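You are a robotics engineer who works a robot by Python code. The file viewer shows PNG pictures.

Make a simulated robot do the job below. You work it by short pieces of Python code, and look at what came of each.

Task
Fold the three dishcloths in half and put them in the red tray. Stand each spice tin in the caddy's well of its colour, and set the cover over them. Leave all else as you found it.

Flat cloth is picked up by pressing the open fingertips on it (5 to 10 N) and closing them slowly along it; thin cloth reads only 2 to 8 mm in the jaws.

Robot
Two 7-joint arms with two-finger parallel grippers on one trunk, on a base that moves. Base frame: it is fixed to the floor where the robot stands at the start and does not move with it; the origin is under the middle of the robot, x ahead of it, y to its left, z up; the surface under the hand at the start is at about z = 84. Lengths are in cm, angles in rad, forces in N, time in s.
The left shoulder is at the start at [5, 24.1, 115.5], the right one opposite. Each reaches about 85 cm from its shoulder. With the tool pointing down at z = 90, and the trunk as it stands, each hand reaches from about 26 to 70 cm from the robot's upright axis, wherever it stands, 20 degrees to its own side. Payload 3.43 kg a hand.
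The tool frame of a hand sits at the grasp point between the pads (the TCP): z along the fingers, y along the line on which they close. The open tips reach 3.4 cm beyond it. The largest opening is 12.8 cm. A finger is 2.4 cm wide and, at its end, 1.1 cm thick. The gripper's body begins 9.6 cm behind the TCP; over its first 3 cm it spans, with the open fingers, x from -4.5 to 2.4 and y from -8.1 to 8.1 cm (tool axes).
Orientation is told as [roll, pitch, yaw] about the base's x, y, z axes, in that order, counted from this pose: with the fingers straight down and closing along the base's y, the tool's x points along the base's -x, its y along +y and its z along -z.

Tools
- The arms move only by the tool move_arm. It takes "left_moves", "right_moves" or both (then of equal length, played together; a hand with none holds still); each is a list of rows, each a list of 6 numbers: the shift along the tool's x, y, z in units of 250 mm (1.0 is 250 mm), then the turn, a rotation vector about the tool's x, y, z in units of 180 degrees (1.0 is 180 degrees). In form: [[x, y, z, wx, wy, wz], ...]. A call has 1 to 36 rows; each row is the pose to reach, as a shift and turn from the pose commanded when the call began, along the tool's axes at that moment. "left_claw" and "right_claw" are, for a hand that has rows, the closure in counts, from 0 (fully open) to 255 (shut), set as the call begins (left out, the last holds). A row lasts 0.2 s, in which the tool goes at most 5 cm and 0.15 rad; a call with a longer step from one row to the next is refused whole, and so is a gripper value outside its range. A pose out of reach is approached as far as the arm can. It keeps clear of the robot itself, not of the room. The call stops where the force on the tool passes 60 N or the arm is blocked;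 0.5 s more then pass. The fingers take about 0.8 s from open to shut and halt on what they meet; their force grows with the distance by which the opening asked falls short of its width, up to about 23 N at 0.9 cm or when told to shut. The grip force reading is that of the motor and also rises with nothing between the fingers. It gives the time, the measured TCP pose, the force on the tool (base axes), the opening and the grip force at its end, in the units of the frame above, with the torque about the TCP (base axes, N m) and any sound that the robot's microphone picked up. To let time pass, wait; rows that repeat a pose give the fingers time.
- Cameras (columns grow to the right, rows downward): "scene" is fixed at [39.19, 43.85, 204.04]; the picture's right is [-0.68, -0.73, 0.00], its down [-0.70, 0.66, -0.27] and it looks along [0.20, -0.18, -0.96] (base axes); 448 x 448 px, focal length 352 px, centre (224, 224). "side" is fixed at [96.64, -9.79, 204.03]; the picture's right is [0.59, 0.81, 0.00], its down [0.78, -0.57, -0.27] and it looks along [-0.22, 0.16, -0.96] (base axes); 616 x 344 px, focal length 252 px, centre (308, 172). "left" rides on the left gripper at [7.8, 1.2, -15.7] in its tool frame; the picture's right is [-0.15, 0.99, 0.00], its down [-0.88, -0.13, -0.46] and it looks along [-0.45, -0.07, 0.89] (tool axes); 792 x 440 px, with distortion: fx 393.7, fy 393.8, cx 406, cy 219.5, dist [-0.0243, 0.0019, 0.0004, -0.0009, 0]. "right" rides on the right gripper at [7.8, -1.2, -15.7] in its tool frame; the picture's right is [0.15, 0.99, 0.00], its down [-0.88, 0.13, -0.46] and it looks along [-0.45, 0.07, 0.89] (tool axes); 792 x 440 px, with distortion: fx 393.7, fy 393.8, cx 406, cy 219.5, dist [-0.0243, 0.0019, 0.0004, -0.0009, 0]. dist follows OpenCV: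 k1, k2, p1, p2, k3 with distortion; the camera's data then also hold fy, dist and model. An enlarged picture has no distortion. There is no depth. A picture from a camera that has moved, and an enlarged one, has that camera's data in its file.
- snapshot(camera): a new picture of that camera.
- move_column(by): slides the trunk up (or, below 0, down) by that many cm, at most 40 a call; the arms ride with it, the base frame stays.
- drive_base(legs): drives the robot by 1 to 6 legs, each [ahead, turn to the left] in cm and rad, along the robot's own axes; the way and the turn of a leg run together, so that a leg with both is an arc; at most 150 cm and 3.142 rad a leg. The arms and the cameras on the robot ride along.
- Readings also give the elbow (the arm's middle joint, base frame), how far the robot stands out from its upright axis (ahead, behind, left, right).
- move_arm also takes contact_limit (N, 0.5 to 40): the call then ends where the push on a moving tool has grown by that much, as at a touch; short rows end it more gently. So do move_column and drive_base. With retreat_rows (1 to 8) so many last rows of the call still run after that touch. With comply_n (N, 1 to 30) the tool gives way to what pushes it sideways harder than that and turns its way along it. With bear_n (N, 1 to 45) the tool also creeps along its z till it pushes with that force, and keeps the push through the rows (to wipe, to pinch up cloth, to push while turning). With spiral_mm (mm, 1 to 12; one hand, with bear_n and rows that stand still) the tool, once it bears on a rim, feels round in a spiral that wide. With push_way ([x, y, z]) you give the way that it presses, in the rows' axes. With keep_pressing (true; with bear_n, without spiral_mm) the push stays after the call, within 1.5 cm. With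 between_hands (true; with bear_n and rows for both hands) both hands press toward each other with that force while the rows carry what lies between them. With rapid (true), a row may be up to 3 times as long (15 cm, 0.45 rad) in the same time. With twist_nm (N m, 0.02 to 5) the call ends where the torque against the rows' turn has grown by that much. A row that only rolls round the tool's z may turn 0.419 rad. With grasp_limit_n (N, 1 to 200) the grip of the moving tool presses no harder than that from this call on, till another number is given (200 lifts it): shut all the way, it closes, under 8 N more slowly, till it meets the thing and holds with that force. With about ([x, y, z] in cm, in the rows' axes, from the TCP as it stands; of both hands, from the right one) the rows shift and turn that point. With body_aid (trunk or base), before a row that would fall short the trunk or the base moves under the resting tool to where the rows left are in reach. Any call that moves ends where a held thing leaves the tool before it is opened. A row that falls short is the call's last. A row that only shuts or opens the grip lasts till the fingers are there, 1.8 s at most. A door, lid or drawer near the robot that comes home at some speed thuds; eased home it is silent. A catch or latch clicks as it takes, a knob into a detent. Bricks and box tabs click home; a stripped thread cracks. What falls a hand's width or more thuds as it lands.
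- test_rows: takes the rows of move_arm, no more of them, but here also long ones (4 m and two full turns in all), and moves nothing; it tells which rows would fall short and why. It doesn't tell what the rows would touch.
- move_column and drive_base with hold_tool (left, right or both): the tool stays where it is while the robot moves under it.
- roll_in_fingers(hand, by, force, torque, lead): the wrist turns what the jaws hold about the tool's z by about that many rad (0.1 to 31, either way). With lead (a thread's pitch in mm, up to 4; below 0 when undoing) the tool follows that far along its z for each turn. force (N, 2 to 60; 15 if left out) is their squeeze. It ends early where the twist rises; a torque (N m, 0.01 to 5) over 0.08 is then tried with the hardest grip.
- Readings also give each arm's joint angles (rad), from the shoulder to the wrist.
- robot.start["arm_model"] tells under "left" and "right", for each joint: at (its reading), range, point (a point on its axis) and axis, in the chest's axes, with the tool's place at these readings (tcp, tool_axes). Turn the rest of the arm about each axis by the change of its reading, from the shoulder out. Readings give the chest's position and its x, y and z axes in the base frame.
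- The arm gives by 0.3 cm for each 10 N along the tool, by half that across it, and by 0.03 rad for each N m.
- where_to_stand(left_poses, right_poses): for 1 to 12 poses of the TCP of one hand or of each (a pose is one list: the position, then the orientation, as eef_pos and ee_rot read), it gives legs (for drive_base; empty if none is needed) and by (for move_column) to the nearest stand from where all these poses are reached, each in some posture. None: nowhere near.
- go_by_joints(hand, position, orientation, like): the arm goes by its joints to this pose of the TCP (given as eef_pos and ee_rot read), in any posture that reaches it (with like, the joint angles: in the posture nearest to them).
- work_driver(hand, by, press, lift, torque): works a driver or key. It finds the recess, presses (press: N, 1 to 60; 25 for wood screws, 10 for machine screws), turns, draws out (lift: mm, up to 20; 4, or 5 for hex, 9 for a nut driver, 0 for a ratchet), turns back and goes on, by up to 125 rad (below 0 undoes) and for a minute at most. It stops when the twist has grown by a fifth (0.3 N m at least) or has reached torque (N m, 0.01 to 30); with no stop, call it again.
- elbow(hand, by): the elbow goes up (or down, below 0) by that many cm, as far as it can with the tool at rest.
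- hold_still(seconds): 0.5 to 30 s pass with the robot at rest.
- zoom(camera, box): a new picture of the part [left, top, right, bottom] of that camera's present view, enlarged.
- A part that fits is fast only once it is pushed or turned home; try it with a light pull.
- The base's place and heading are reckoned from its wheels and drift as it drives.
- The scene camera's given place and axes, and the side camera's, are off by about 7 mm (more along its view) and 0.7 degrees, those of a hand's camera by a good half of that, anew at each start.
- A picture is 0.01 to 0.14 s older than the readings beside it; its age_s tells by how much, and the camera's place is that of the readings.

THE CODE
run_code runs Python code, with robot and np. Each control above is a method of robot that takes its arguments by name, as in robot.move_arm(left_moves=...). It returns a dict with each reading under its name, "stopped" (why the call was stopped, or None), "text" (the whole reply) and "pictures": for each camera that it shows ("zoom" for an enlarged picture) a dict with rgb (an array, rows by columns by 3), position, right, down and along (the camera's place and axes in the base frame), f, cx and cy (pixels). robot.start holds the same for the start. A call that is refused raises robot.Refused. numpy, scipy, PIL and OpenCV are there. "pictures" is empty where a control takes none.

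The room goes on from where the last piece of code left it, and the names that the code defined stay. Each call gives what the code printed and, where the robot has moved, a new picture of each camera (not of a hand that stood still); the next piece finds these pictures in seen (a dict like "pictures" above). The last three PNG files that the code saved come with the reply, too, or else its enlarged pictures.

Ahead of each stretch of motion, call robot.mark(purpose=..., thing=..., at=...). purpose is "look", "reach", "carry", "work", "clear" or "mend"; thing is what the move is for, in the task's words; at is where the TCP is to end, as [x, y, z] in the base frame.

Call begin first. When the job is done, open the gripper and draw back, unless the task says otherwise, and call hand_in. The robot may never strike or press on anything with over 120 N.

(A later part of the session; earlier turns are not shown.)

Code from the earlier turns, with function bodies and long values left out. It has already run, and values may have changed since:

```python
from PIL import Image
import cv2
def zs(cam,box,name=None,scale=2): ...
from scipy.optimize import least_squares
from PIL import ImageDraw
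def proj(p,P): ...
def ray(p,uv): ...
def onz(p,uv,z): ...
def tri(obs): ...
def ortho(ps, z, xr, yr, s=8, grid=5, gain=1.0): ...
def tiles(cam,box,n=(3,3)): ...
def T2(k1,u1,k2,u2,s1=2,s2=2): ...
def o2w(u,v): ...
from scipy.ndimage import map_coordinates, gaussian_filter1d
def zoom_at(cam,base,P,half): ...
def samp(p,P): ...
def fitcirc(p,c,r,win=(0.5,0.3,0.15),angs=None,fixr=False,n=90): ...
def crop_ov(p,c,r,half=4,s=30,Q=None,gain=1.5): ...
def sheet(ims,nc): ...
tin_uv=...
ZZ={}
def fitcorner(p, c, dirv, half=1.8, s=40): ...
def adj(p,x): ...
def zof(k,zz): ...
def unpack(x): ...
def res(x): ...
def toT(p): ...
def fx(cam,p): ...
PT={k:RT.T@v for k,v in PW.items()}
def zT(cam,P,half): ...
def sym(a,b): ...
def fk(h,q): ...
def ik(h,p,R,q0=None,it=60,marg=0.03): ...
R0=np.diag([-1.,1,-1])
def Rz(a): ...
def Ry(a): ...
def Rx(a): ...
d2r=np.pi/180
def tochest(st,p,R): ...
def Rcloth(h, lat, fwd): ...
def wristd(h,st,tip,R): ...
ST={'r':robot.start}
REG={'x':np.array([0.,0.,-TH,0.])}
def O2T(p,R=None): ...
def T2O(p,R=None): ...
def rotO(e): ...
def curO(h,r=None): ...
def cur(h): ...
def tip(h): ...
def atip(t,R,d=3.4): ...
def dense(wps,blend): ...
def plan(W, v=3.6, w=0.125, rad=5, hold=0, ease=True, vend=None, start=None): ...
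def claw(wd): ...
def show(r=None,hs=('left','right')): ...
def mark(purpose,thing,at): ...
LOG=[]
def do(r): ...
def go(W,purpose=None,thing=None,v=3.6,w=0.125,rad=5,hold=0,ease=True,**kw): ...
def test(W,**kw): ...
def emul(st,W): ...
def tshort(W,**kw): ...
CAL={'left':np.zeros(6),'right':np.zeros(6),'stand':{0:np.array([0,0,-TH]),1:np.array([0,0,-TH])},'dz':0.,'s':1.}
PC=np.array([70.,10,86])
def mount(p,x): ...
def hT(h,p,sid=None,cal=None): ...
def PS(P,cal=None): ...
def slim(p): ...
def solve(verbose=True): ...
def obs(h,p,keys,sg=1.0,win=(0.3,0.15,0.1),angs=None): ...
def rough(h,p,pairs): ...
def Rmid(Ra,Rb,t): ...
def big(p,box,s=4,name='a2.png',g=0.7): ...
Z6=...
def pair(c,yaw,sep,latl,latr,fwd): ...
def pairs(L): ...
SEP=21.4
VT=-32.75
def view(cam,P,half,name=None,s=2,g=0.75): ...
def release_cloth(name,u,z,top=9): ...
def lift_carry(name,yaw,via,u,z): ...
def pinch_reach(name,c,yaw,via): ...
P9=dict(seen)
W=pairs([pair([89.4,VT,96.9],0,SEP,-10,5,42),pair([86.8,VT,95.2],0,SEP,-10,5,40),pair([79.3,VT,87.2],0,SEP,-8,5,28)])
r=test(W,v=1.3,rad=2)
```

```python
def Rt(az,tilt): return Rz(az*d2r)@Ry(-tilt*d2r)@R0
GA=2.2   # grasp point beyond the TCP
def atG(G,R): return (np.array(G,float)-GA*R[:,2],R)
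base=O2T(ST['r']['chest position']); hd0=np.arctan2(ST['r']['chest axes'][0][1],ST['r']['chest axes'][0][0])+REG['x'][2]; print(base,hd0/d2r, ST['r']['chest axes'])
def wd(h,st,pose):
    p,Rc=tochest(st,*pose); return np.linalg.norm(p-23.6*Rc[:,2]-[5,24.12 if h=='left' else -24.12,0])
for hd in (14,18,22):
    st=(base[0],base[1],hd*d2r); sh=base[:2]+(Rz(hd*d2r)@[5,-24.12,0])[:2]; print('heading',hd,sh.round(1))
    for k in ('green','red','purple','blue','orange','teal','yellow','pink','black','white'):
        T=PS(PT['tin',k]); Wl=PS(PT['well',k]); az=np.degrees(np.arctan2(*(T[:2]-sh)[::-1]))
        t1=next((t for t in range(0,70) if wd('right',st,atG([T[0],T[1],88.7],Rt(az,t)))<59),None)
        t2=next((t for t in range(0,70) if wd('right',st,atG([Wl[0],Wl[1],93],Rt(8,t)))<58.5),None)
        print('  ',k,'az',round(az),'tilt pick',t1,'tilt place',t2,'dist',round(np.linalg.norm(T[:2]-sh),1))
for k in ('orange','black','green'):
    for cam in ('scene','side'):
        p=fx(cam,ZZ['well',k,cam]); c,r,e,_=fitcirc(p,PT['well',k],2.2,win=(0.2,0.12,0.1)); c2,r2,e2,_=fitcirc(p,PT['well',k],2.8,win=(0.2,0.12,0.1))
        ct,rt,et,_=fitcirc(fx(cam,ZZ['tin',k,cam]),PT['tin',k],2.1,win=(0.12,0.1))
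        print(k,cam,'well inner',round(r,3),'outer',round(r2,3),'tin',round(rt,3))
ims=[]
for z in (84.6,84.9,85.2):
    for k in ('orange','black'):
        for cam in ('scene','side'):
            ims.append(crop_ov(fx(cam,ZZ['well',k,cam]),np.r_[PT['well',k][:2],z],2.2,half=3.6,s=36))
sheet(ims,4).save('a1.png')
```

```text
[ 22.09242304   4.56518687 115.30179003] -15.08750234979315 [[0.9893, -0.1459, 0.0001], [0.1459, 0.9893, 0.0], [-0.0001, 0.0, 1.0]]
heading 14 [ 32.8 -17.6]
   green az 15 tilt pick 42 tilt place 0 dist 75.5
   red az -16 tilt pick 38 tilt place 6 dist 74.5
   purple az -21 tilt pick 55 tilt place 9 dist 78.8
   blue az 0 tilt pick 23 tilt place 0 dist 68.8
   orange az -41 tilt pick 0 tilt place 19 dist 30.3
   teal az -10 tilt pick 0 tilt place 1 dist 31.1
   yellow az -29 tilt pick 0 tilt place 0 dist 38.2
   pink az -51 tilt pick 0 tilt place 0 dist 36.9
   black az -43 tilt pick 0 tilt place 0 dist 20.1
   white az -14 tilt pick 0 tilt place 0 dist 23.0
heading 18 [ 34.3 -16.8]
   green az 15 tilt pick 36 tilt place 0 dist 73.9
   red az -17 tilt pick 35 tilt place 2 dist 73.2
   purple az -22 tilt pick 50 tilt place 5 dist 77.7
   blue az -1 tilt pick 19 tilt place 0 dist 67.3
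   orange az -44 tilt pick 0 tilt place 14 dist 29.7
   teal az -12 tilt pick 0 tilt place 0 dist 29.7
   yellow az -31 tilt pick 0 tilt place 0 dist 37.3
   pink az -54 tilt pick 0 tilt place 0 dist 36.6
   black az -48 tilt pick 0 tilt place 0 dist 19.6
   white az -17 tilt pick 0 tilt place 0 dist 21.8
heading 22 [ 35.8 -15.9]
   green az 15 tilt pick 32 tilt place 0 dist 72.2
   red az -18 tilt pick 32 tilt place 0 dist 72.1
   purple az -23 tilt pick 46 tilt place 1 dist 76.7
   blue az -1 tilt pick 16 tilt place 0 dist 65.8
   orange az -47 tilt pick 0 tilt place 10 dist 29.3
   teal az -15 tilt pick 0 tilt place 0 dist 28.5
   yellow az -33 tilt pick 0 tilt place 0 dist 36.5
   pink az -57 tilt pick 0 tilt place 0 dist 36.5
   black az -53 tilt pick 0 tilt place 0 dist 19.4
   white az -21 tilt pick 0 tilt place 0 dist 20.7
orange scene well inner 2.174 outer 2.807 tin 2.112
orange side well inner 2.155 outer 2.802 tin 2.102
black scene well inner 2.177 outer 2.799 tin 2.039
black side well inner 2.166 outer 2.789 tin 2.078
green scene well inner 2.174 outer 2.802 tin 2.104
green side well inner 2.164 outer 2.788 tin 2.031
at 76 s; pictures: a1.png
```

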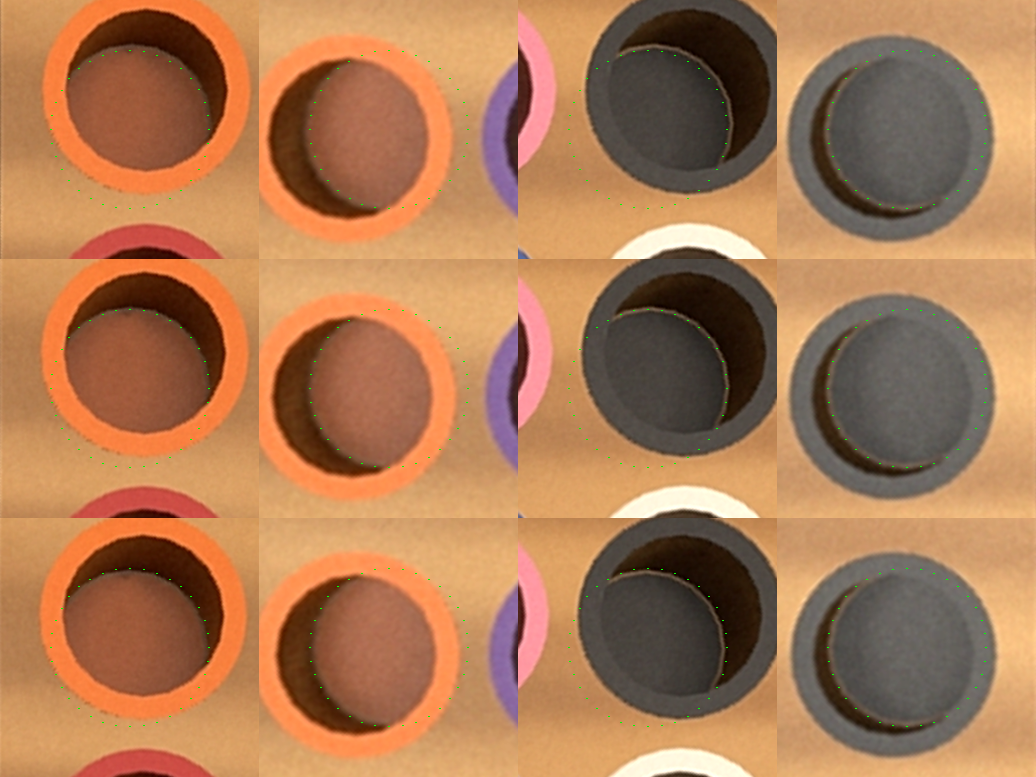

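```python
def emul(st,W):
    out={}
    for h,ws in W.items():
        out[h]=[]
        for p,R in ws:
            a,b=tochest(st,p,R); out[h].append((base*[1,1,0]+Rz(hd0)@a+[0,0,115.45],Rz(hd0)@b))
    return out
st=(base[0],base[1],20*d2r)
for k in ('black','white','teal','orange'):
    T=PT['tin',k]
    for az,t in ((-45,15),(0,15),(45,15),(80,15),(80,22)):
        pose=atG([T[0],T[1],88.7],Rt(az,t)); q,e,er=ik('right',*tochest(st,*pose))
        print(k,az,t,round(wd('right',st,pose),1),q.round(2),round(e,2),'|',tshort(emul(st,{'right':[atG([80,0,100],Rt(10,t)),atG([T[0],T[1],98],Rt(az,t)),pose]}),v=9,w=0.3)[:170])
T=PT['tin','purple']; print(tshort(emul(st,{'right':[atG([85,-10,100],Rt(0,48)),atG([T[0],T[1],88.7],Rt(-22,48)),atG([T[0]-1,T[1],96],Rt(-22,48)),atG([85.4,15,94],Rt(10,48)),atG([85.4,15,89.6],Rt(10,48))]}),v=9,w=0.3))
```

```text
black -45 15 13.0 [ 1.25  2.54 -1.57  2.48 -1.81  1.21 -1.8 ] 10.64 | right hand would fall short: row 7, 8, 9, 10, 11 (row 7: joint 4 at its end (1 is at the shoulder); short by 0.5 cm and 0.017 rad; the last pose is in reach with the trun
black 0 15 16.2 [ 0.28  2.54 -1.59  2.48 -2.42  0.04 -1.97] 7.61 | right hand would fall short: row 8, 9, 10, 11, 12 (row 8: joint 4 at its end (1 is at the shoulder); short by 3.7 cm and 0.017 rad; the last pose is in reach with the tru
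black 45 15 21.3 [ 0.16  2.54 -1.57  2.48 -2.83 -0.26 -2.3 ] 3.35 | right hand would fall short: row 8, 9, 10, 11, 12 (row 8: joint 4 at its end (1 is at the shoulder); short by 1.2 cm and 0.017 rad; the last pose is in reach with the tru
black 80 15 24.4 [-0.81  0.88  1.28  2.48 -1.4   1.98 -2.97] 10.11 | right hand would fall short: row 9, 10, 11, 12 (row 9: joint 7 at its end (1 is at the shoulder); short by 7.9 cm and 0.227 rad; another posture of the arm reaches the la
black 80 22 26.9 [-0.67  0.76  1.37  2.48 -1.27  1.98 -2.97] 13.18 | right hand would fall short: row 8, 9, 10, 11, 12 (row 8: joint 4, 7 at its end (1 is at the shoulder); short by 1.7 cm and 0.052 rad; another posture of the arm reaches 
white -45 15 15.6 [ 1.59  1.79 -1.69  2.48 -1.84  1.65 -1.14] 6.81 | right hand would fall short: row 8, 9, 10 (row 8: joint 4 at its end (1 is at the shoulder); short by 7.2 cm and 0.209 rad; the last pose is in reach with the trunk moved
white 0 15 15.2 [ 1.55  2.15 -1.65  2.48 -1.8   1.35 -2.26] 8.41 | right hand would fall short: row 8, 9, 10 (row 8: joint 4 at its end (1 is at the shoulder); short by 8.7 cm and 0.035 rad; the last pose is in reach with the trunk moved
white 45 15 19.3 [ 0.04  2.54 -0.96  2.48 -1.64  0.1  -2.97] 7.55 | right hand would fall short: row 8, 9, 10 (row 8: joint 4 at its end (1 is at the shoulder); short by 5.7 cm and 0.105 rad; the last pose is in reach with the trunk moved
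white 80 15 23.3 [-0.49  1.09  0.76  2.48 -1.58  1.91 -2.97] 4.75 | right hand would fall short: row 8, 9, 10, 11 (row 8: joint 7 at its end (1 is at the shoulder); short by 2.3 cm and 0.087 rad; another posture of the arm reaches the las
white 80 22 24.8 [-0.4   0.94  0.83  2.48 -1.52  1.98 -2.97] 6.39 | right hand would fall short: row 8, 9, 10, 11 (row 8: joint 7 at its end (1 is at the shoulder); short by 3.5 cm and 0.122 rad; another posture of the arm reaches the las
teal -45 15 23.7 [ 1.75  1.63 -1.82  2.48 -1.88  1.64 -1.16] 0.0 | every row is in reach
teal 0 15 22.7 [ 1.67  1.86 -1.74  2.48 -1.86  1.41 -2.13] 0.77 | every row is in reach
teal 45 15 26.3 [ 0.6   2.05 -0.93  2.43 -1.57  0.86 -2.97] 0.95 | right hand would fall short: row 9, 10 (row 9: joint 7 at its end (1 is at the shoulder); short by 5.6 cm and 0.035 rad; another posture of the arm reaches the last pose;
teal 80 15 30.3 [-1.12  1.42  1.39  2.44 -1.65  1.39 -2.97] 5.95 | right hand would fall short: row 8, 9, 10, 11 (row 8: joint 7 at its end (1 is at the shoulder); short by 3.1 cm and 0.14 rad; another posture of the arm reaches the last
teal 80 22 31.3 [-1.12  1.32  1.11  2.46 -1.69  1.36 -2.97] 6.71 | right hand would fall short: row 8, 9, 10, 11 (row 8: joint 7 at its end (1 is at the shoulder); short by 3.7 cm and 0.157 rad; another posture of the arm reaches the las
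orange -45 15 22.9 [ 1.79  2.38 -1.75  2.48 -1.93  1.6  -1.9 ] 0.54 | every row is in reach
orange 0 15 25.3 [ 1.75  2.52 -1.69  2.42 -1.75  1.42 -2.89] 0.0 | every row is in reach
orange 45 15 30.4 [ 0.01  2.54 -1.34  2.22 -2.83 -0.44 -2.09] 1.37 | right hand would fall short: row 9, 10, 11, 12 (row 9: joint 7 at its end (1 is at the shoulder); short by 3.5 cm and 0.052 rad; another posture of the arm reaches the la
orange 80 15 33.9 [-1.12  1.01  1.33  2.48 -1.64  1.74 -2.97] 10.53 | right hand would fall short: row 8, 9, 10, 11, 12 (row 8: joint 7 at its end (1 is at the shoulder); short by 3.6 cm and 0.105 rad; another posture of the arm reaches the
orange 80 22 36.1 [-0.12  2.48 -1.31  2.01 -2.83 -0.78 -2.66] 0.0 | right hand would fall short: row 8, 9, 10, 11, 12 (row 8: joint 7 at its end (1 is at the shoulder); short by 4.6 cm and 0.14 rad; another posture of the arm reaches the 
right hand would fall short: row 16, 17, 18 (row 16: the arm would meet the other arm; short by 3.2 cm and 0.035 rad; the last pose is in reach with the trunk moved by -20.0 cm; with body_aid the robot looks for a place from which the rows are in reach)
at 76 s; pictures: scene, side
```

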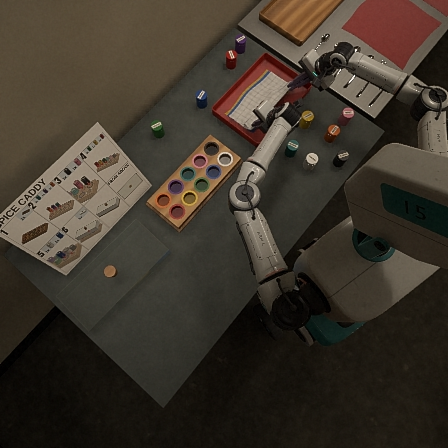

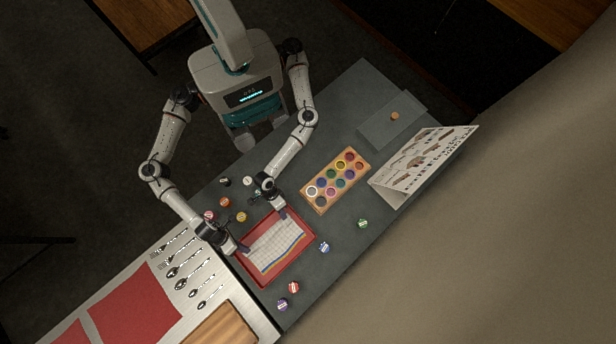

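```python
ZT=89.97; DG=1.35
def TIN(k): P=PS(PT['tin',k]); return np.array([P[0],P[1],ZT-DG])
def WELL(k,z): P=PS(PT['well',k]); return np.array([P[0],P[1],z])
ZSEAT=84.9+(ZT-83.91)-DG     # grasp point when seated
ZHOV=87.68+0.7+(ZT-83.91)-DG
print(ZSEAT,ZHOV)
park=(np.array([58.,36,103]),Rt(-12,0))
st=(base[0],base[1],hd0)
for az,t in ((25,20),(35,20),(35,23)):
    G=TIN('black'); R=Rt(az,t)
    W={'right':[atip((75,-42,96),Rcloth('right',5,22)),atG(G-8*R[:,2],R),atG(G,R),atG(G+[2,1,9],R),atG(WELL('black',ZHOV+2),Rt(12,t)),atG(WELL('black',ZSEAT),Rt(12,t))],
       'left':[atip((75,-20.5,96),Rcloth('left',-8,22))]+[park]*5}
    print(az,t,round(wd('right',st,atG(G,R)),1),round(wd('right',st,atG(WELL('black',ZHOV),Rt(12,t))),1),ik('right',*tochest(st,*atG(G,R)))[0].round(2),tshort(W,v=8,w=0.25,rad=0.5))
```

```text
89.61000000000001 93.09000000000002
25 20 24.2 57.9 [ 1.54  1.6  -1.66  2.46 -1.72  1.15 -2.97] every row is in reach
35 20 25.7 57.9 [ 2.55  1.5  -2.54  2.45 -1.7   1.12 -2.97] right hand would fall short: row 10, 11, 12, 13 (row 10: joint 7 at its end (1 is at the shoulder); short by 2.0 cm and 0.14 rad; the last pose is in reach with the trunk moved by -5.0 cm; with body_aid the robot looks for a place from which the rows are in re
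35 23 25.4 56.6 [-0.35  2.54 -0.31  2.47 -1.59  0.02 -2.97] right hand would fall short: row 10, 11, 12, 13 (row 10: joint 7 at its end (1 is at the shoulder); short by 2.5 cm and 0.175 rad; the last pose is in reach with the trunk moved by -5.0 cm; with body_aid the robot looks for a place from which the rows are in r
at 76 s; pictures: scene, side
```

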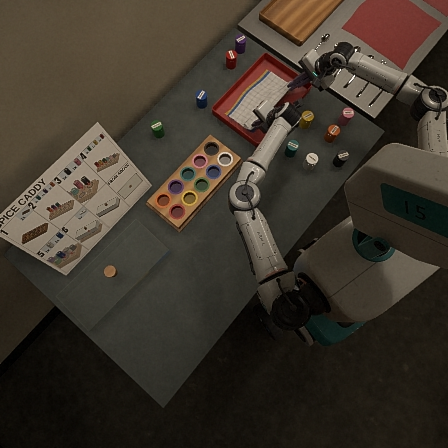

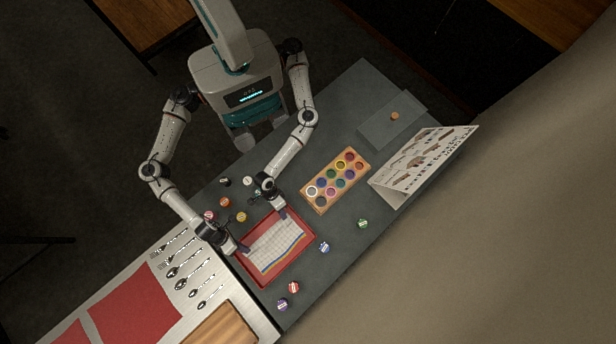

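```python
release_cloth('white dishcloth',79.3,87.2,top=8)
G=TIN('black'); R=Rt(-88,20)
Rl=cur('left')[1]
W={'left':[(np.array([64.,8,105]),Rmid(Rl,park[1],0.55)),park],'right':[atG(G-9*R[:,2]+[7,-4,2],Rmid(cur('right')[1],R,0.85)),atG(G-5*R[:,2],R)]}
r=test(W,v=4,w=0.135)
if 'every row' in r['text']:
    go(W,'reach','black spice tin',v=4,w=0.135,right_claw=claw(6.2),left_claw=claw(6.2))
    pa=view('scene',(86,-32,86),55,'a1.png'); pb=view('side',(86,-32,86),45,'a2.png')
```

```text
t 78.5 stopped: None
  left tcp [ 73.59 -19.97  98.3 ] tip [ 74.84 -20.45  95.18] z [ 0.37 -0.14 -0.92] F [-1.4, 0.0, -2.5] w 2.45 g 0.1 q [ 1.61 -0.12 -1.47  1.12 -1.94  1.5  -0.09]
  right tcp [ 73.58 -42.2   98.54] tip [ 74.85 -41.94  95.4 ] z [ 0.37  0.08 -0.92] F [1.1, 0.2, -1.9] w 2.45 g 0.1 q [ 1.63  0.89 -1.5   1.33 -1.56  1.3  -1.4 ]
   ["left joints allow a turn about the tool's z of: [2.967, -3.316]", "right joints allow a turn about the tool's z of: [4.363, -1.571]"]
17 rows: every row is in reach
t 82.4 stopped: None
  left tcp [ 57.96  35.93 103.08] tip [57.96 35.92 99.68] z [ 0. -0. -1.] F [-0.1, -0.9, -0.1] w 6.16 g 0.1 q [ 1.52  1.71 -1.08  2.3  -1.26  1.89 -2.45]
  right tcp [ 47.33 -29.01  95.44] tip [ 47.36 -30.15  92.24] z [ 0.01 -0.34 -0.94] F [1.4, -0.3, 0.4] w 6.16 g 0.0 q [ 1.81  0.92 -1.74  2.38 -1.6   1.8  -0.44]
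   ["left joints allow a turn about the tool's z of: [0.524, -5.411]", "right joints allow a turn about the tool's z of: [3.316, -2.443]"]
at 82 s; pictures: scene, right, left, side, a1.png, a2.png
```

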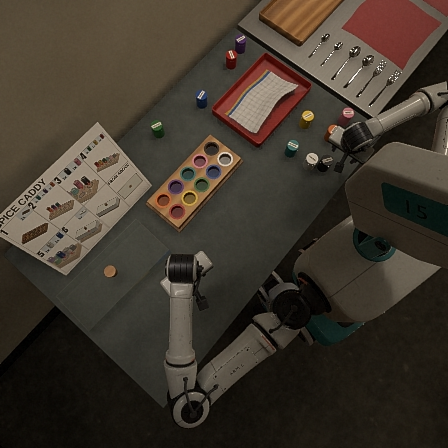

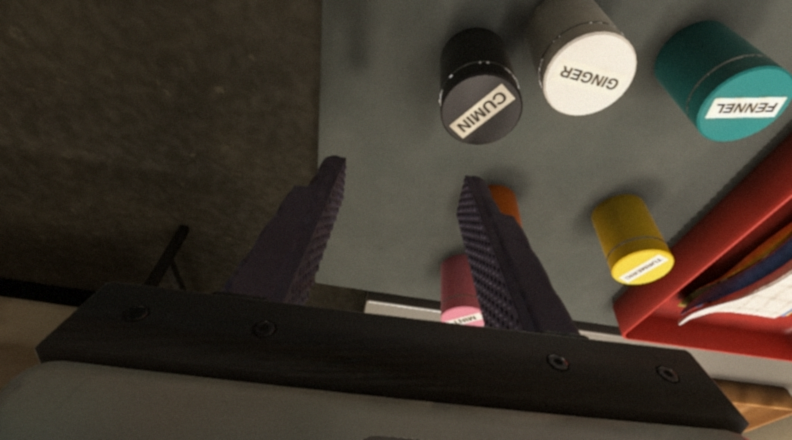

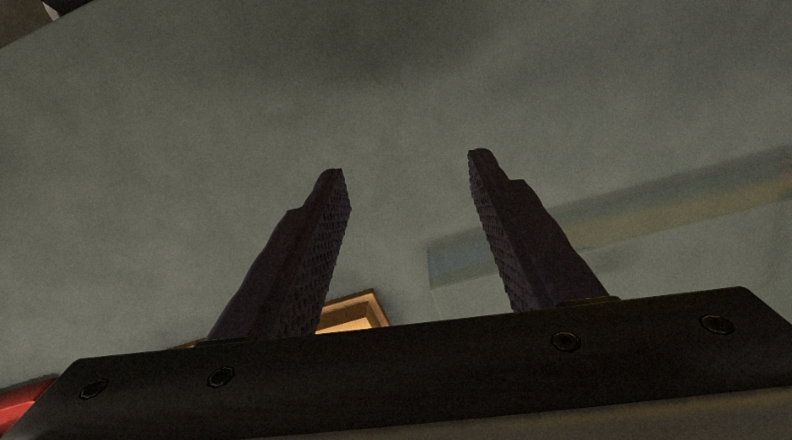

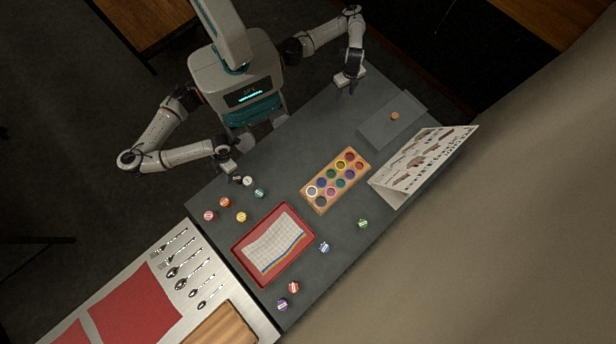

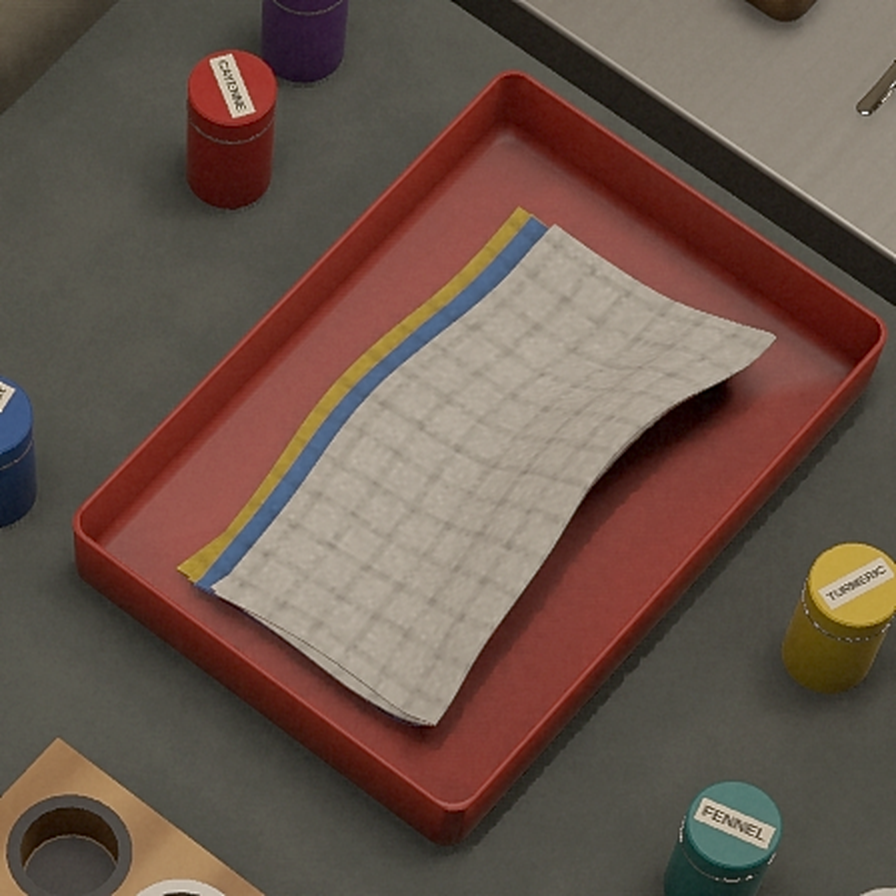

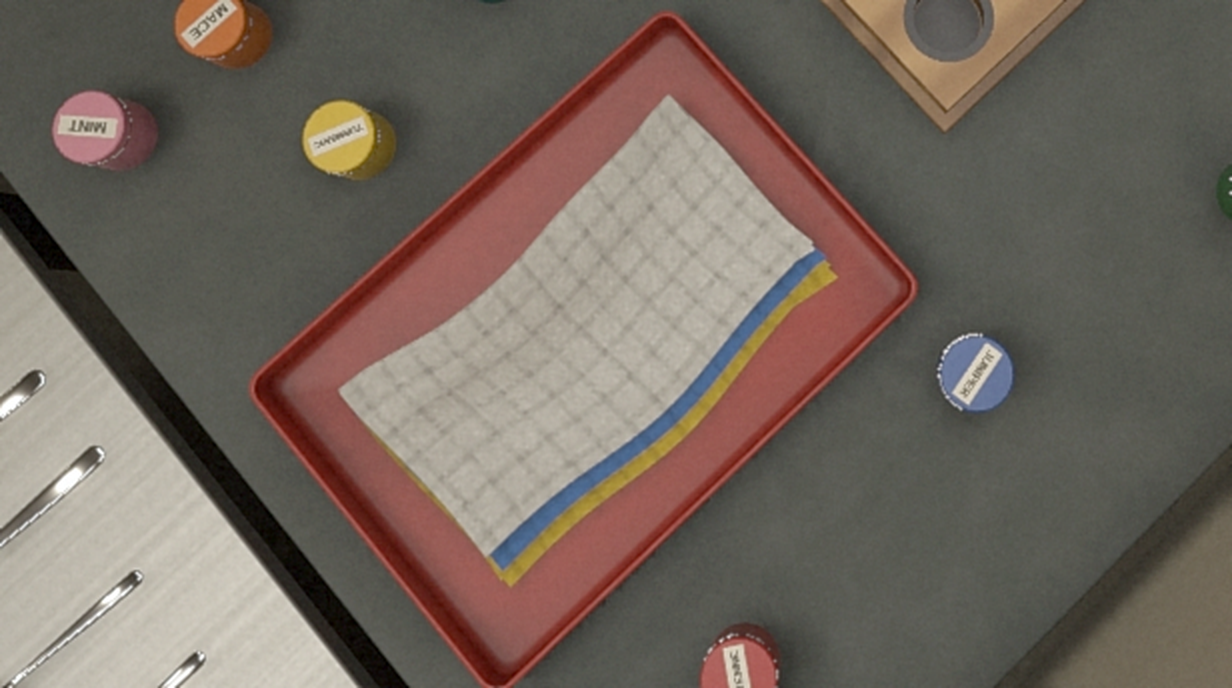

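```python
P10=dict(seen); q=hT('right',P10['right'])
for k,uv in (('black',(481,109)),('white',(588,72)),('teal',(748,103)),('yellow',(643,267))):
    print(k,onz(q,uv,ZT).round(2),PS(PT['tin',k]).round(2))
pa=view('scene',(52,-30,88),40,'a1.png'); pb=view('side',(52,-30,88),30,'a2.png')
print(LOG[-1]['text'])
ims=[]
for r in LOG[-8:]:
    if r['pictures'] and 'side' in r['pictures']: ims.append(big(r['pictures']['side'],(190,150,280,230),4,None))
    print(r['t'],list(r['pictures']))
if ims: sheet(ims,4).save('a3.png')
```

```text
black [ 50.61 -25.95  89.97] [ 47.44 -31.37  89.96]
white [ 54.9  -23.    89.97] [ 55.11 -23.26  89.96]
teal [ 63.3  -22.77  89.97] [ 63.35 -23.06  89.96]
yellow [ 66.22 -35.8   89.97] [ 66.28 -35.95  89.96]
t: 82.4
left_eef_pos: [53.11, 42.2, 103.07]
left_ee_rot: [-0.002, -0.002, -0.092]
left_force: [-0.1, -0.9, -0.1]
left_ft_torque: [-0.01, -0.09, -0.09]
left_width: 6.16
left_grip_force: 0.1
left_joint angles: [1.518, 1.707, -1.08, 2.297, -1.262, 1.888, -2.447]
left_elbow: [31.8, 61.0, 116.7]
right_eef_pos: [50.13, -23.53, 95.43]
right_ee_rot: [-0.002, -0.342, -1.417]
right_force: [1.4, -0.3, 0.4]
right_ft_torque: [0.28, 0.11, -0.09]
right_width: 6.16
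right_grip_force: 0.0
right_joint angles: [1.806, 0.923, -1.737, 2.375, -1.6, 1.796, -0.443]
right_elbow: [38.7, -43.9, 120.0]
left joints allow a turn about the tool's z of: [0.524, -5.411]
right joints allow a turn about the tool's z of: [3.316, -2.443]
trunk travel left (down, up): [-32.7, 7.5]
robot x, y, heading: [20.98, 6.89, -0.149]
stands out: [39.0, 28.0, 62.0, 54.0]
chest position: [21.16, 6.87, 115.62]
chest axes: [[0.9893, -0.1459, 0.0], [0.1459, 0.9893, 0.0], [0.0, 0.0, 1.0]]
57.3 []
60.7 []
61.9 []
66.5 []
72.1 []
75.5 []
78.5 []
82.4 []
at 82 s; pictures: a1.png, a2.png
```

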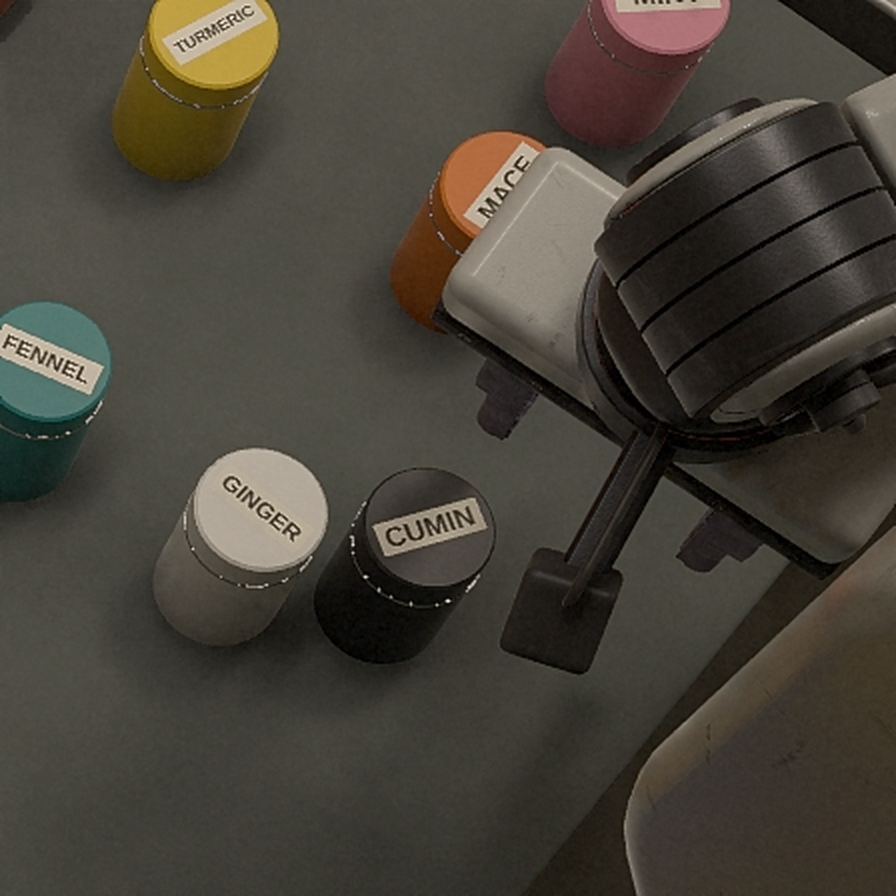

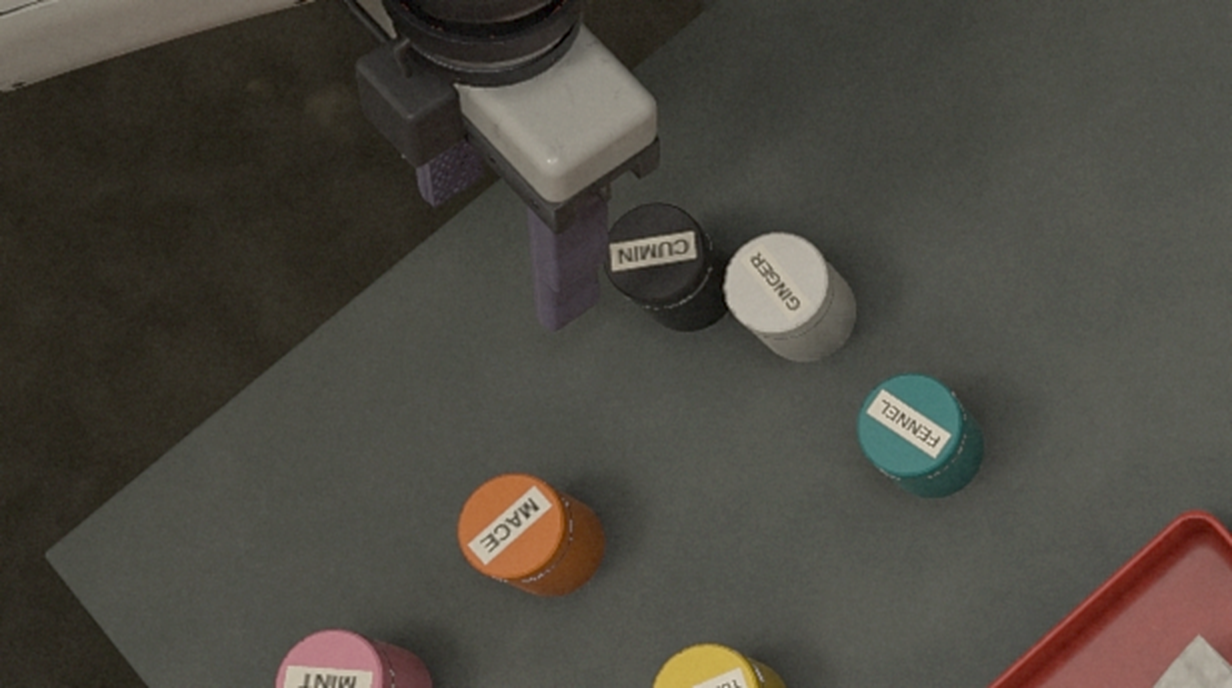

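```python
def meas(P,r,cams=('side','scene'),win=(0.35,0.15,0.08),ims=None,fixr=False,half=3.2):
    out={}
    for cam in cams:
        p=zT(cam,P,37 if cam=='scene' else 28)
        c,rr,e,Q=fitcirc(p,P,r,win=win,fixr=fixr); inl=np.mean(np.abs(np.hypot(Q[:,0]-c[0],Q[:,1]-c[1])-rr)<0.035)
        out[cam]=(c,rr,inl)
        if ims is not None: ims.append(crop_ov(p,c,rr,half=half,s=30,gain=1.3))
    return out
def fmt(o,ref): return {k:((v[0]-ref)[:2].round(2).tolist(),round(v[1],2),round(v[2],2)) for k,v in o.items()}
ims=[]
o=meas(np.array([50.65,-26.15,ZT]),2.1,ims=ims); print('black',{k:(v[0].round(2),round(v[1],2),v[2]) for k,v in o.items()})
OB=o
for k in ('white','teal','yellow','orange','pink','green','blue','red','purple'):
    print(k,fmt(meas(PT['tin',k],2.1,cams=('side',),win=(0.15,0.08),ims=ims),PT['tin',k]))
for k in ('black','red'): print('well',k,fmt(meas(PT['well',k],2.8,win=(0.2,0.1),ims=ims),PT['well',k]))
sheet(ims,5).save('a1.png')
```

```text
black {'side': (array([ 50.64, -26.21,  89.97]), np.float64(2.1), np.float64(0.8)), 'scene': (array([ 50.69, -26.27,  89.97]), np.float64(2.04), np.float64(0.8111111111111111))}
white {'side': ([0.0, -0.02], np.float64(2.13), np.float64(0.98))}
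teal {'side': ([-0.01, 0.02], np.float64(2.06), np.float64(0.93))}
yellow {'side': ([-0.0, -0.01], np.float64(2.1), np.float64(0.93))}
orange {'side': ([-0.01, -0.01], np.float64(2.09), np.float64(1.0))}
pink {'side': ([0.02, -0.01], np.float64(2.11), np.float64(0.99))}
green {'side': ([0.0, 0.0], np.float64(2.03), np.float64(0.97))}
blue {'side': ([-0.08, -0.04], np.float64(2.12), np.float64(0.9))}
red {'side': ([0.01, -0.0], np.float64(2.02), np.float64(0.92))}
purple {'side': ([-0.0, -0.01], np.float64(2.02), np.float64(0.97))}
well black {'side': ([-0.0, 0.01], np.float64(2.79), np.float64(1.0)), 'scene': ([0.0, -0.01], np.float64(2.8), np.float64(1.0))}
well red {'side': ([0.01, -0.01], np.float64(2.79), np.float64(1.0)), 'scene': ([-0.0, 0.01], np.float64(2.8), np.float64(1.0))}
at 82 s; pictures: a1.png
```

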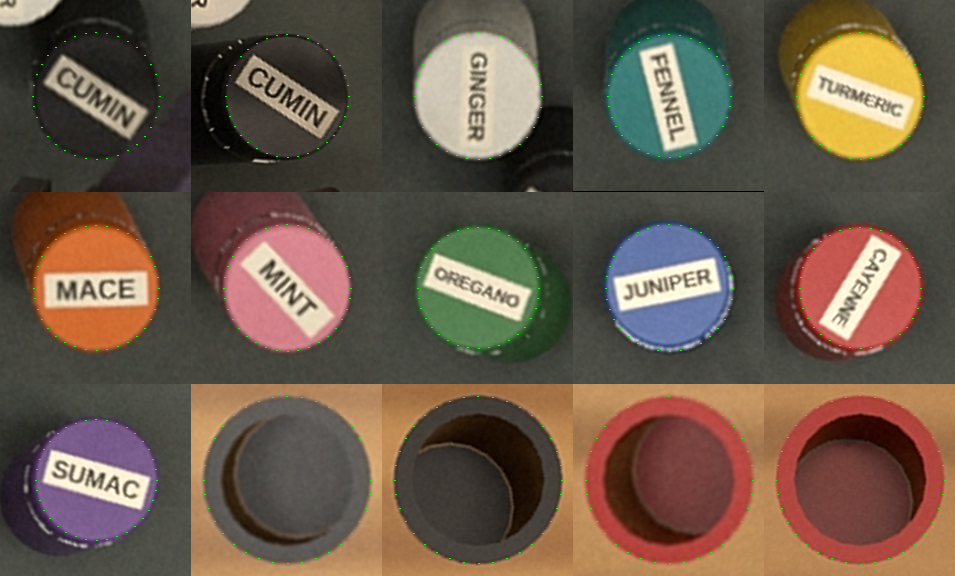

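```python
PT['tin','black']=np.array([50.66,-26.24,ZT])
ims=obs('right',P10['right'],[('tin','black'),('tin','white'),('tin','teal'),('tin','yellow')],win=(0.3,0.15,0.1)); solve(); sheet(ims,4).save('a1.png')
G=TIN('black'); R=Rt(-132,20)
W={'right':[atG(G-4.6*R[:,2],R)]}
print(tshort({'right':W['right']+[atG(G,R),atG(G+[0,0,9],R),atG(WELL('black',ZHOV+3),Rt(0,20)),atG(WELL('black',ZSEAT),Rt(0,20))]},v=8,w=0.25,rad=0.5))
r=test(W,w=0.135)
if 'every row' in r['text']: go(W,'reach','black spice tin',w=0.135,right_claw=claw(5.8))
```

```text
right ('tin', 'black') [-0.01  0.03] 2.05 0.024
right ('tin', 'white') [-0.06  0.05] 2.11 0.009
right ('tin', 'teal') [-0.09  0.09] 2.11 0.011
right ('tin', 'yellow') [-0.02  0.03] 2.17 0.028
left [-0.09  0.21  0.66] [-0.13 -0.07 -0.28] sd [0.07 0.07 0.07]
right [ 0.11  0.11 -0.59] [ 0.26  0.06 -0.35] sd [0.06 0.07 0.07]
dz 0.06 +- 0.08 s 0.9981 stand {0: ([-0.16, 0.2], np.float64(-0.14)), 1: ([0.22, 0.21], np.float64(0.11)), 2: ([0.28, 0.22], np.float64(-0.05))} sd [0.028 0.058 0.001]
rms 0.38 worst [('right', 2, ('cor', 'b_nr'), [-1.3, -0.2]), ('right', 1, ('cor', 'b_nl'), [0.6, 1.1]), ('left', 2, ('cor', 'w_fl'), [-1.3, -0.2]), ('right', 2, ('cor', 'w_nl'), [-1.2, 0.4])]
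every row is in reach
8 rows: every row is in reach
t 84.3 stopped: None
  right tcp [ 52.23 -24.38  94.97] tip [ 51.45 -25.27  91.79] z [-0.23 -0.26 -0.94] F [0.6, -0.8, -0.9] w 5.76 g 0.1 q [ 1.8   0.63 -1.79  1.97 -1.36  1.78  0.21]
   ["right joints allow a turn about the tool's z of: [2.967, -3.142]"]
at 84 s; pictures: scene, right, side, a1.png
```

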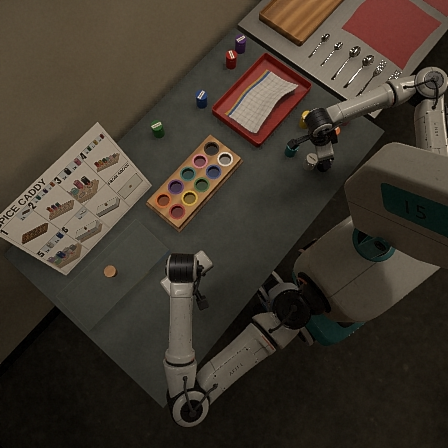

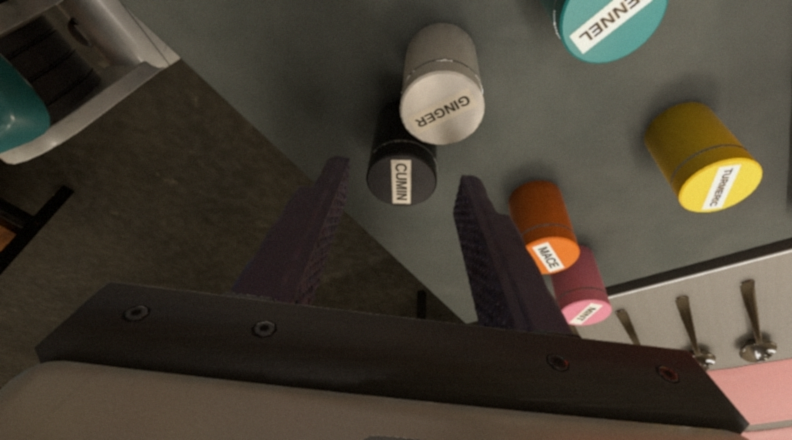

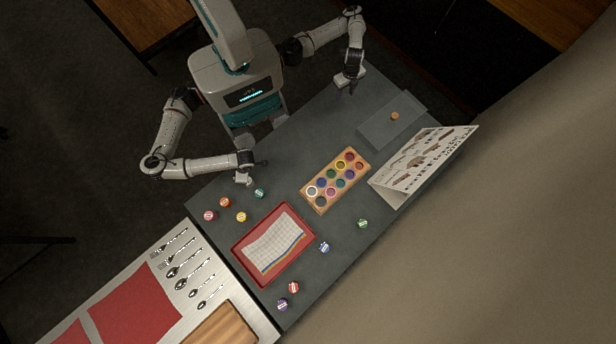

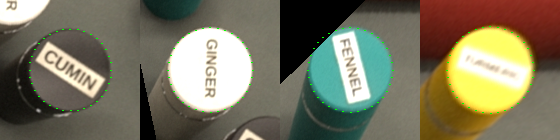

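```python
P11=dict(seen)
ims=obs('right',P11['right'],[('tin','black'),('tin','white'),('tin','yellow')],win=(0.2,0.12,0.1)); solve(False)
def Gnow(h='right'): p,R=cur(h); return p+GA*R[:,2]
def grip(k,R):
    G=TIN(k)
    go({'right':[atG(G,R)]},'reach',k+' spice tin',v=1.6)
    r=do(robot.move_arm(right_moves=[Z6],right_claw=255,grasp_limit_n=18)); show(r,['right']); print('  G-target',(Gnow()-G).round(2))
    return 3.7<r['right_width']<4.4 and not r['stopped']
def carry(k,az,tilt,via=None,zl=97.8,corr=(0,0)):
    G=Gnow(); R=cur('right')[1]; R2=Rt(az,tilt); H=WELL(k,ZHOV)+[corr[0],corr[1],0]
    d=H-G; d[2]=0; d/=np.linalg.norm(d)
    ws=[atG([G[0],G[1],zl],R)]+(via or [])+[atG(np.r_[H[:2]-1.0*d[:2],zl],R2),atG(H,R2)]
    W={'right':ws}; vv=[3]+[4.2]*(len(ws)-2)+[1.8]
    r=test(W,v=vv,w=0.135,rad=[2]+[5]*(len(ws)-3)+[2.5,2])
    if 'every row' not in r['text']: return False
    r=go(W,'carry',k+' spice tin',v=vv,w=0.135,rad=[2]+[5]*(len(ws)-3)+[2.5,2]); return not r['stopped']
def hover_check(k,name='a1.png'):
    G=Gnow(); top=np.array([G[0],G[1],G[2]+DG]); top=PC+(top-PC)/CAL['s']; ims=[]
    o=meas(top,2.1,ims=ims,win=(0.25,0.12,0.08),half=4.5); w=PT['well',k]
    print('tin top minus well',fmt(o,w),'kin',(top-w)[:2].round(2),'z',round(top[2],2))
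    sheet(ims,2).resize((1080,540),Image.LANCZOS).save(name); return o
if grip('black',Rt(-132,20)):
    if carry('black',5,20): o=hover_check('black')
```

```text
right ('tin', 'black') [-0.06  0.01] 2.04 0.02
right ('tin', 'white') [-0.05  0.02] 2.12 0.01
right ('tin', 'yellow') [-0.04  0.01] 2.13 0.02
t 85.7 stopped: None
  right tcp [ 51.17 -25.63  90.66] tip [ 50.39 -26.49  87.46] z [-0.23 -0.25 -0.94] F [1.8, 0.0, 0.4] w 5.76 g 0.1 q [ 1.73  0.69 -1.84  2.01 -1.46  1.71  0.2 ]
   ["right joints allow a turn about the tool's z of: [2.793, -3.142]"]
t 86.6 stopped: None
  right tcp [ 51.17 -25.63  90.76] tip [ 50.39 -26.49  87.56] z [-0.23 -0.25 -0.94] F [1.5, 0.0, 1.0] w 4.07 g 16.9 q [ 1.73  0.69 -1.85  2.01 -1.46  1.7   0.2 ]
   ["right joints allow a turn about the tool's z of: [2.793, -3.142]"]
  G-target [-0.03 -0.02  0.07]
25 rows: every row is in reach
t 92.0 stopped: None
  right tcp [84.83 -4.44 95.09] tip [85.98 -4.33 91.89] z [ 0.34  0.03 -0.94] F [-0.5, -1.3, -0.3] w 4.07 g 16.2 q [ 1.65 -0.15 -1.68  0.76 -1.61  1.25 -2.55]
   ["right joints allow a turn about the tool's z of: [5.585, -0.349]"]
tin top minus well {'side': ([0.24, -0.15], np.float64(2.11), np.float64(0.79)), 'scene': ([0.26, -0.23], np.float64(2.08), np.float64(0.49))} kin [ 0.16 -0.13] z 94.39
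at 92 s; pictures: scene, right, side, a1.png
```

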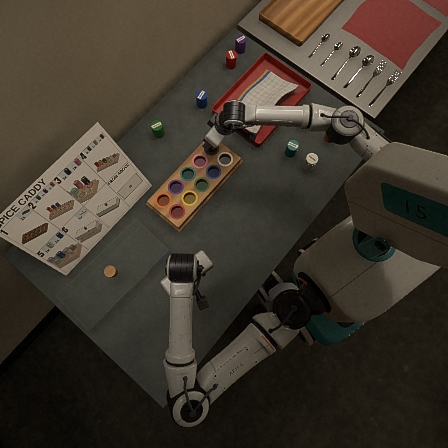

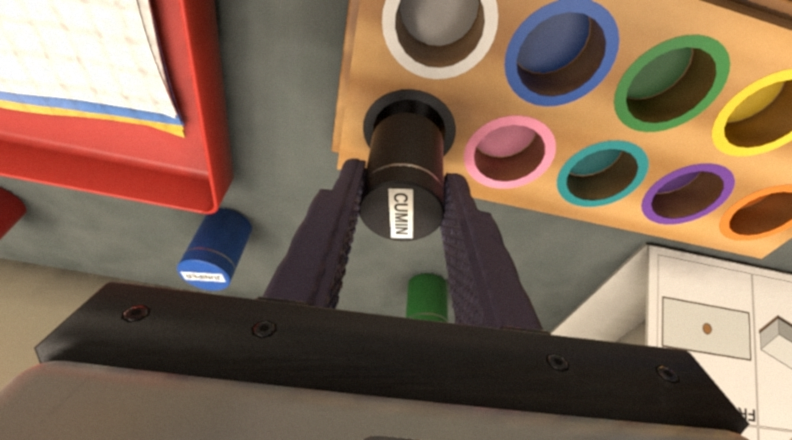

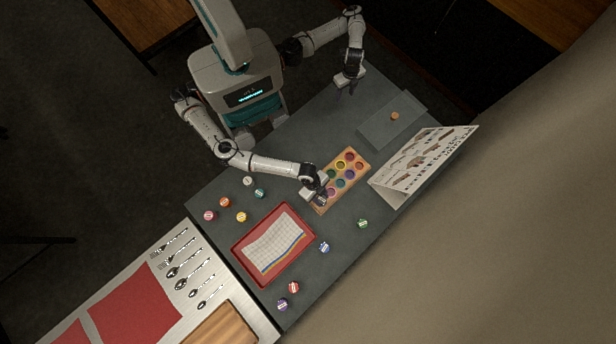

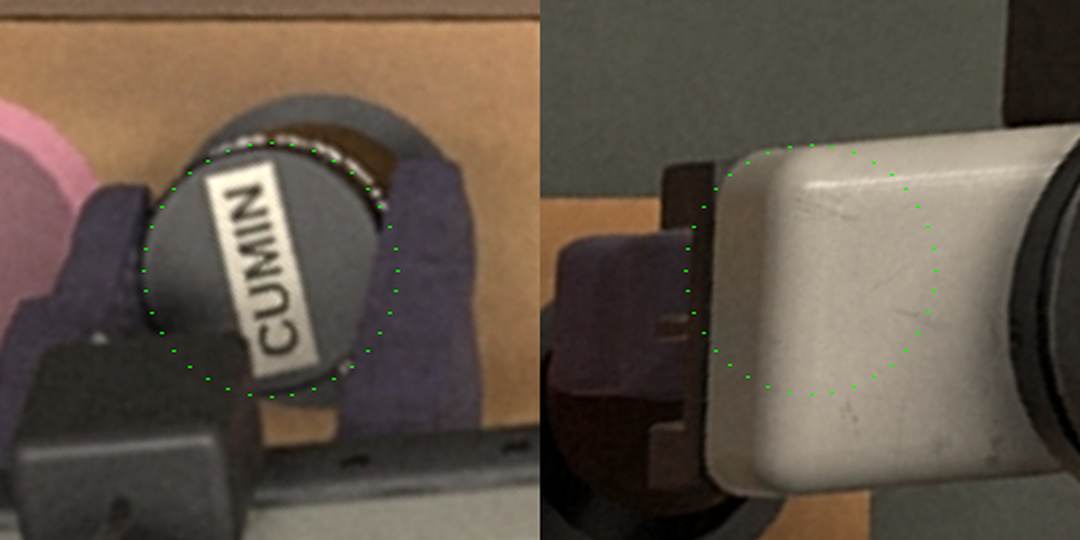

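```python
def fitrect(p,c,dims=(3.42,1.16),th=None,free=False,search=0.5):
    c=np.array(c,float); L,Wd=dims
    def pts(c,th,L,Wd,off):
        a=np.array([np.cos(th),np.sin(th),0]); b=np.array([-np.sin(th),np.cos(th),0])
        B=[];N=[]
        for s in np.linspace(-.42,.42,18):
            for sg in (1,-1): B.append(c+a*s*L+b*sg*Wd/2); N.append(b*sg)
        for s in np.linspace(-.33,.33,9):
            for sg in (1,-1): B.append(c+a*sg*L/2+b*s*Wd); N.append(a*sg)
        B=np.array(B);N=np.array(N); return B[:,None]+N[:,None]*np.array(off)[None,:,None],N
    s=40; half=3.0
    im=np.sqrt(np.array(ortho(p,c[2],(c[0]-half,c[0]+half),(c[1]-half,c[1]+half),s=s,grid=0)).astype(np.float32)); im=cv2.GaussianBlur(im,(0,0),1.0); c0=c.copy()
    def look(P): return np.stack([map_coordinates(im[...,k],[(c0[0]+half-P[...,0])*s-.5,(c0[1]+half-P[...,1])*s-.5],order=1,mode='nearest') for k in range(3)],-1)
    g=np.arange(-search,search+.01,0.07); off=np.array([[x,y,0] for x in g for y in g]); best=(-1e9,)
    for t in (np.arange(0,np.pi,np.pi/60) if th is None else th+np.arange(-.2,.21,.04)):
        P,N=pts(c,t,L,Wd,[-0.08,0.08]); v=look(P[None]+off[:,None,None]); dd=v[:,:,0]-v[:,:,1]
        m=dd.mean(1); m/=np.linalg.norm(m,axis=-1,keepdims=True)+1e-6
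        sc=np.clip((dd*m[:,None]).sum(-1),-3,3).mean(1); i=sc.argmax()
        if sc[i]>best[0]: best=(sc[i],c+off[i],t,m[i])
    _,c,th,m=best
    for w in (0.12,0.08):
        o=np.arange(-w,w,0.01); P,N=pts(c,th,L,Wd,o); gr=-gaussian_filter1d(look(P)@m,2,axis=1,order=1,mode='nearest'); i=gr.argmax(1); Q=P[np.arange(len(P)),i]; wt=gr.max(1); wt=np.clip(wt/np.median(wt),0,1)**2
        def f(x):
            B,N2=pts(np.r_[x[:2],c[2]],x[2],x[3] if free else L,x[4] if free else Wd,[0]); return ((Q-B[:,0])*N2).sum(1)*wt
        r=least_squares(f,[c[0],c[1],th,L,Wd],loss='cauchy',f_scale=0.03); c=np.r_[r.x[:2],c[2]]; th=r.x[2]
        if free: L,Wd=r.x[3:]
    return c,th,(L,Wd),float(np.mean(np.abs(r.fun)<0.03))
def rect_ov(p,c,th,dims=(3.42,1.16),half=3.5,s=50):
    im=crop_ov(p,c,2.1,half=half,s=s,gain=1.2); d=ImageDraw.Draw(im); a=np.array([np.cos(th),np.sin(th)]); b=np.array([-a[1],a[0]])
    for i in (1,-1):
        for j in (1,-1):
            q=a*i*dims[0]/2+b*j*dims[1]/2; x=(half-q[1])*s;y=(half-q[0])*s; d.ellipse([x-2,y-2,x+2,y+2],outline=(255,0,255))
    return im
LAB={}
for k in tin_uv:
    if k=='black': continue
    o=[fitrect(fx(cam,ZZ['tin',k,cam]),PT['tin',k],free=True,search=0.15) for cam in ('side','scene')]
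    print(k,[((a[0]-PT['tin',k])[:2].round(2).tolist(),round(a[1]/d2r),np.round(a[2],2).tolist(),round(a[3],2)) for a in o]); LAB[k]=o
```

```text
green [([0.02, 0.02], 69, [3.45, 1.15], 1.0), ([0.09, -0.05], 69, [3.44, 1.14], 1.0)]
blue [([0.05, 0.02], 101, [3.46, 1.14], 1.0), ([0.11, -0.06], 101, [3.45, 1.14], 1.0)]
red [([0.02, -0.01], 149, [3.46, 1.15], 1.0), ([0.07, -0.09], 148, [3.46, 1.15], 1.0)]
purple [([0.0, -0.02], 74, [3.45, 1.14], 1.0), ([0.09, -0.11], 74, [3.45, 1.14], 1.0)]
yellow [([-0.04, -0.02], 70, [3.45, 1.15], 1.0), ([0.02, -0.09], 70, [3.44, 1.13], 1.0)]
teal [([-0.05, 0.04], 14, [3.46, 1.15], 1.0), ([0.01, -0.03], 14, [3.43, 1.13], 1.0)]
white [([-0.2, 0.03], 25, [3.4, 1.08], 0.83), ([0.11, -0.05], 21, [3.53, 1.11], 0.74)]
orange [([-0.04, -0.02], 91, [3.46, 1.16], 1.0), ([0.0, -0.08], 91, [3.44, 1.13], 1.0)]
pink [([-0.04, -0.03], 43, [3.44, 1.12], 1.0), ([0.0, -0.1], 43, [3.43, 1.12], 1.0)]
at 92 s; pictures: none, as the robot has not moved
```

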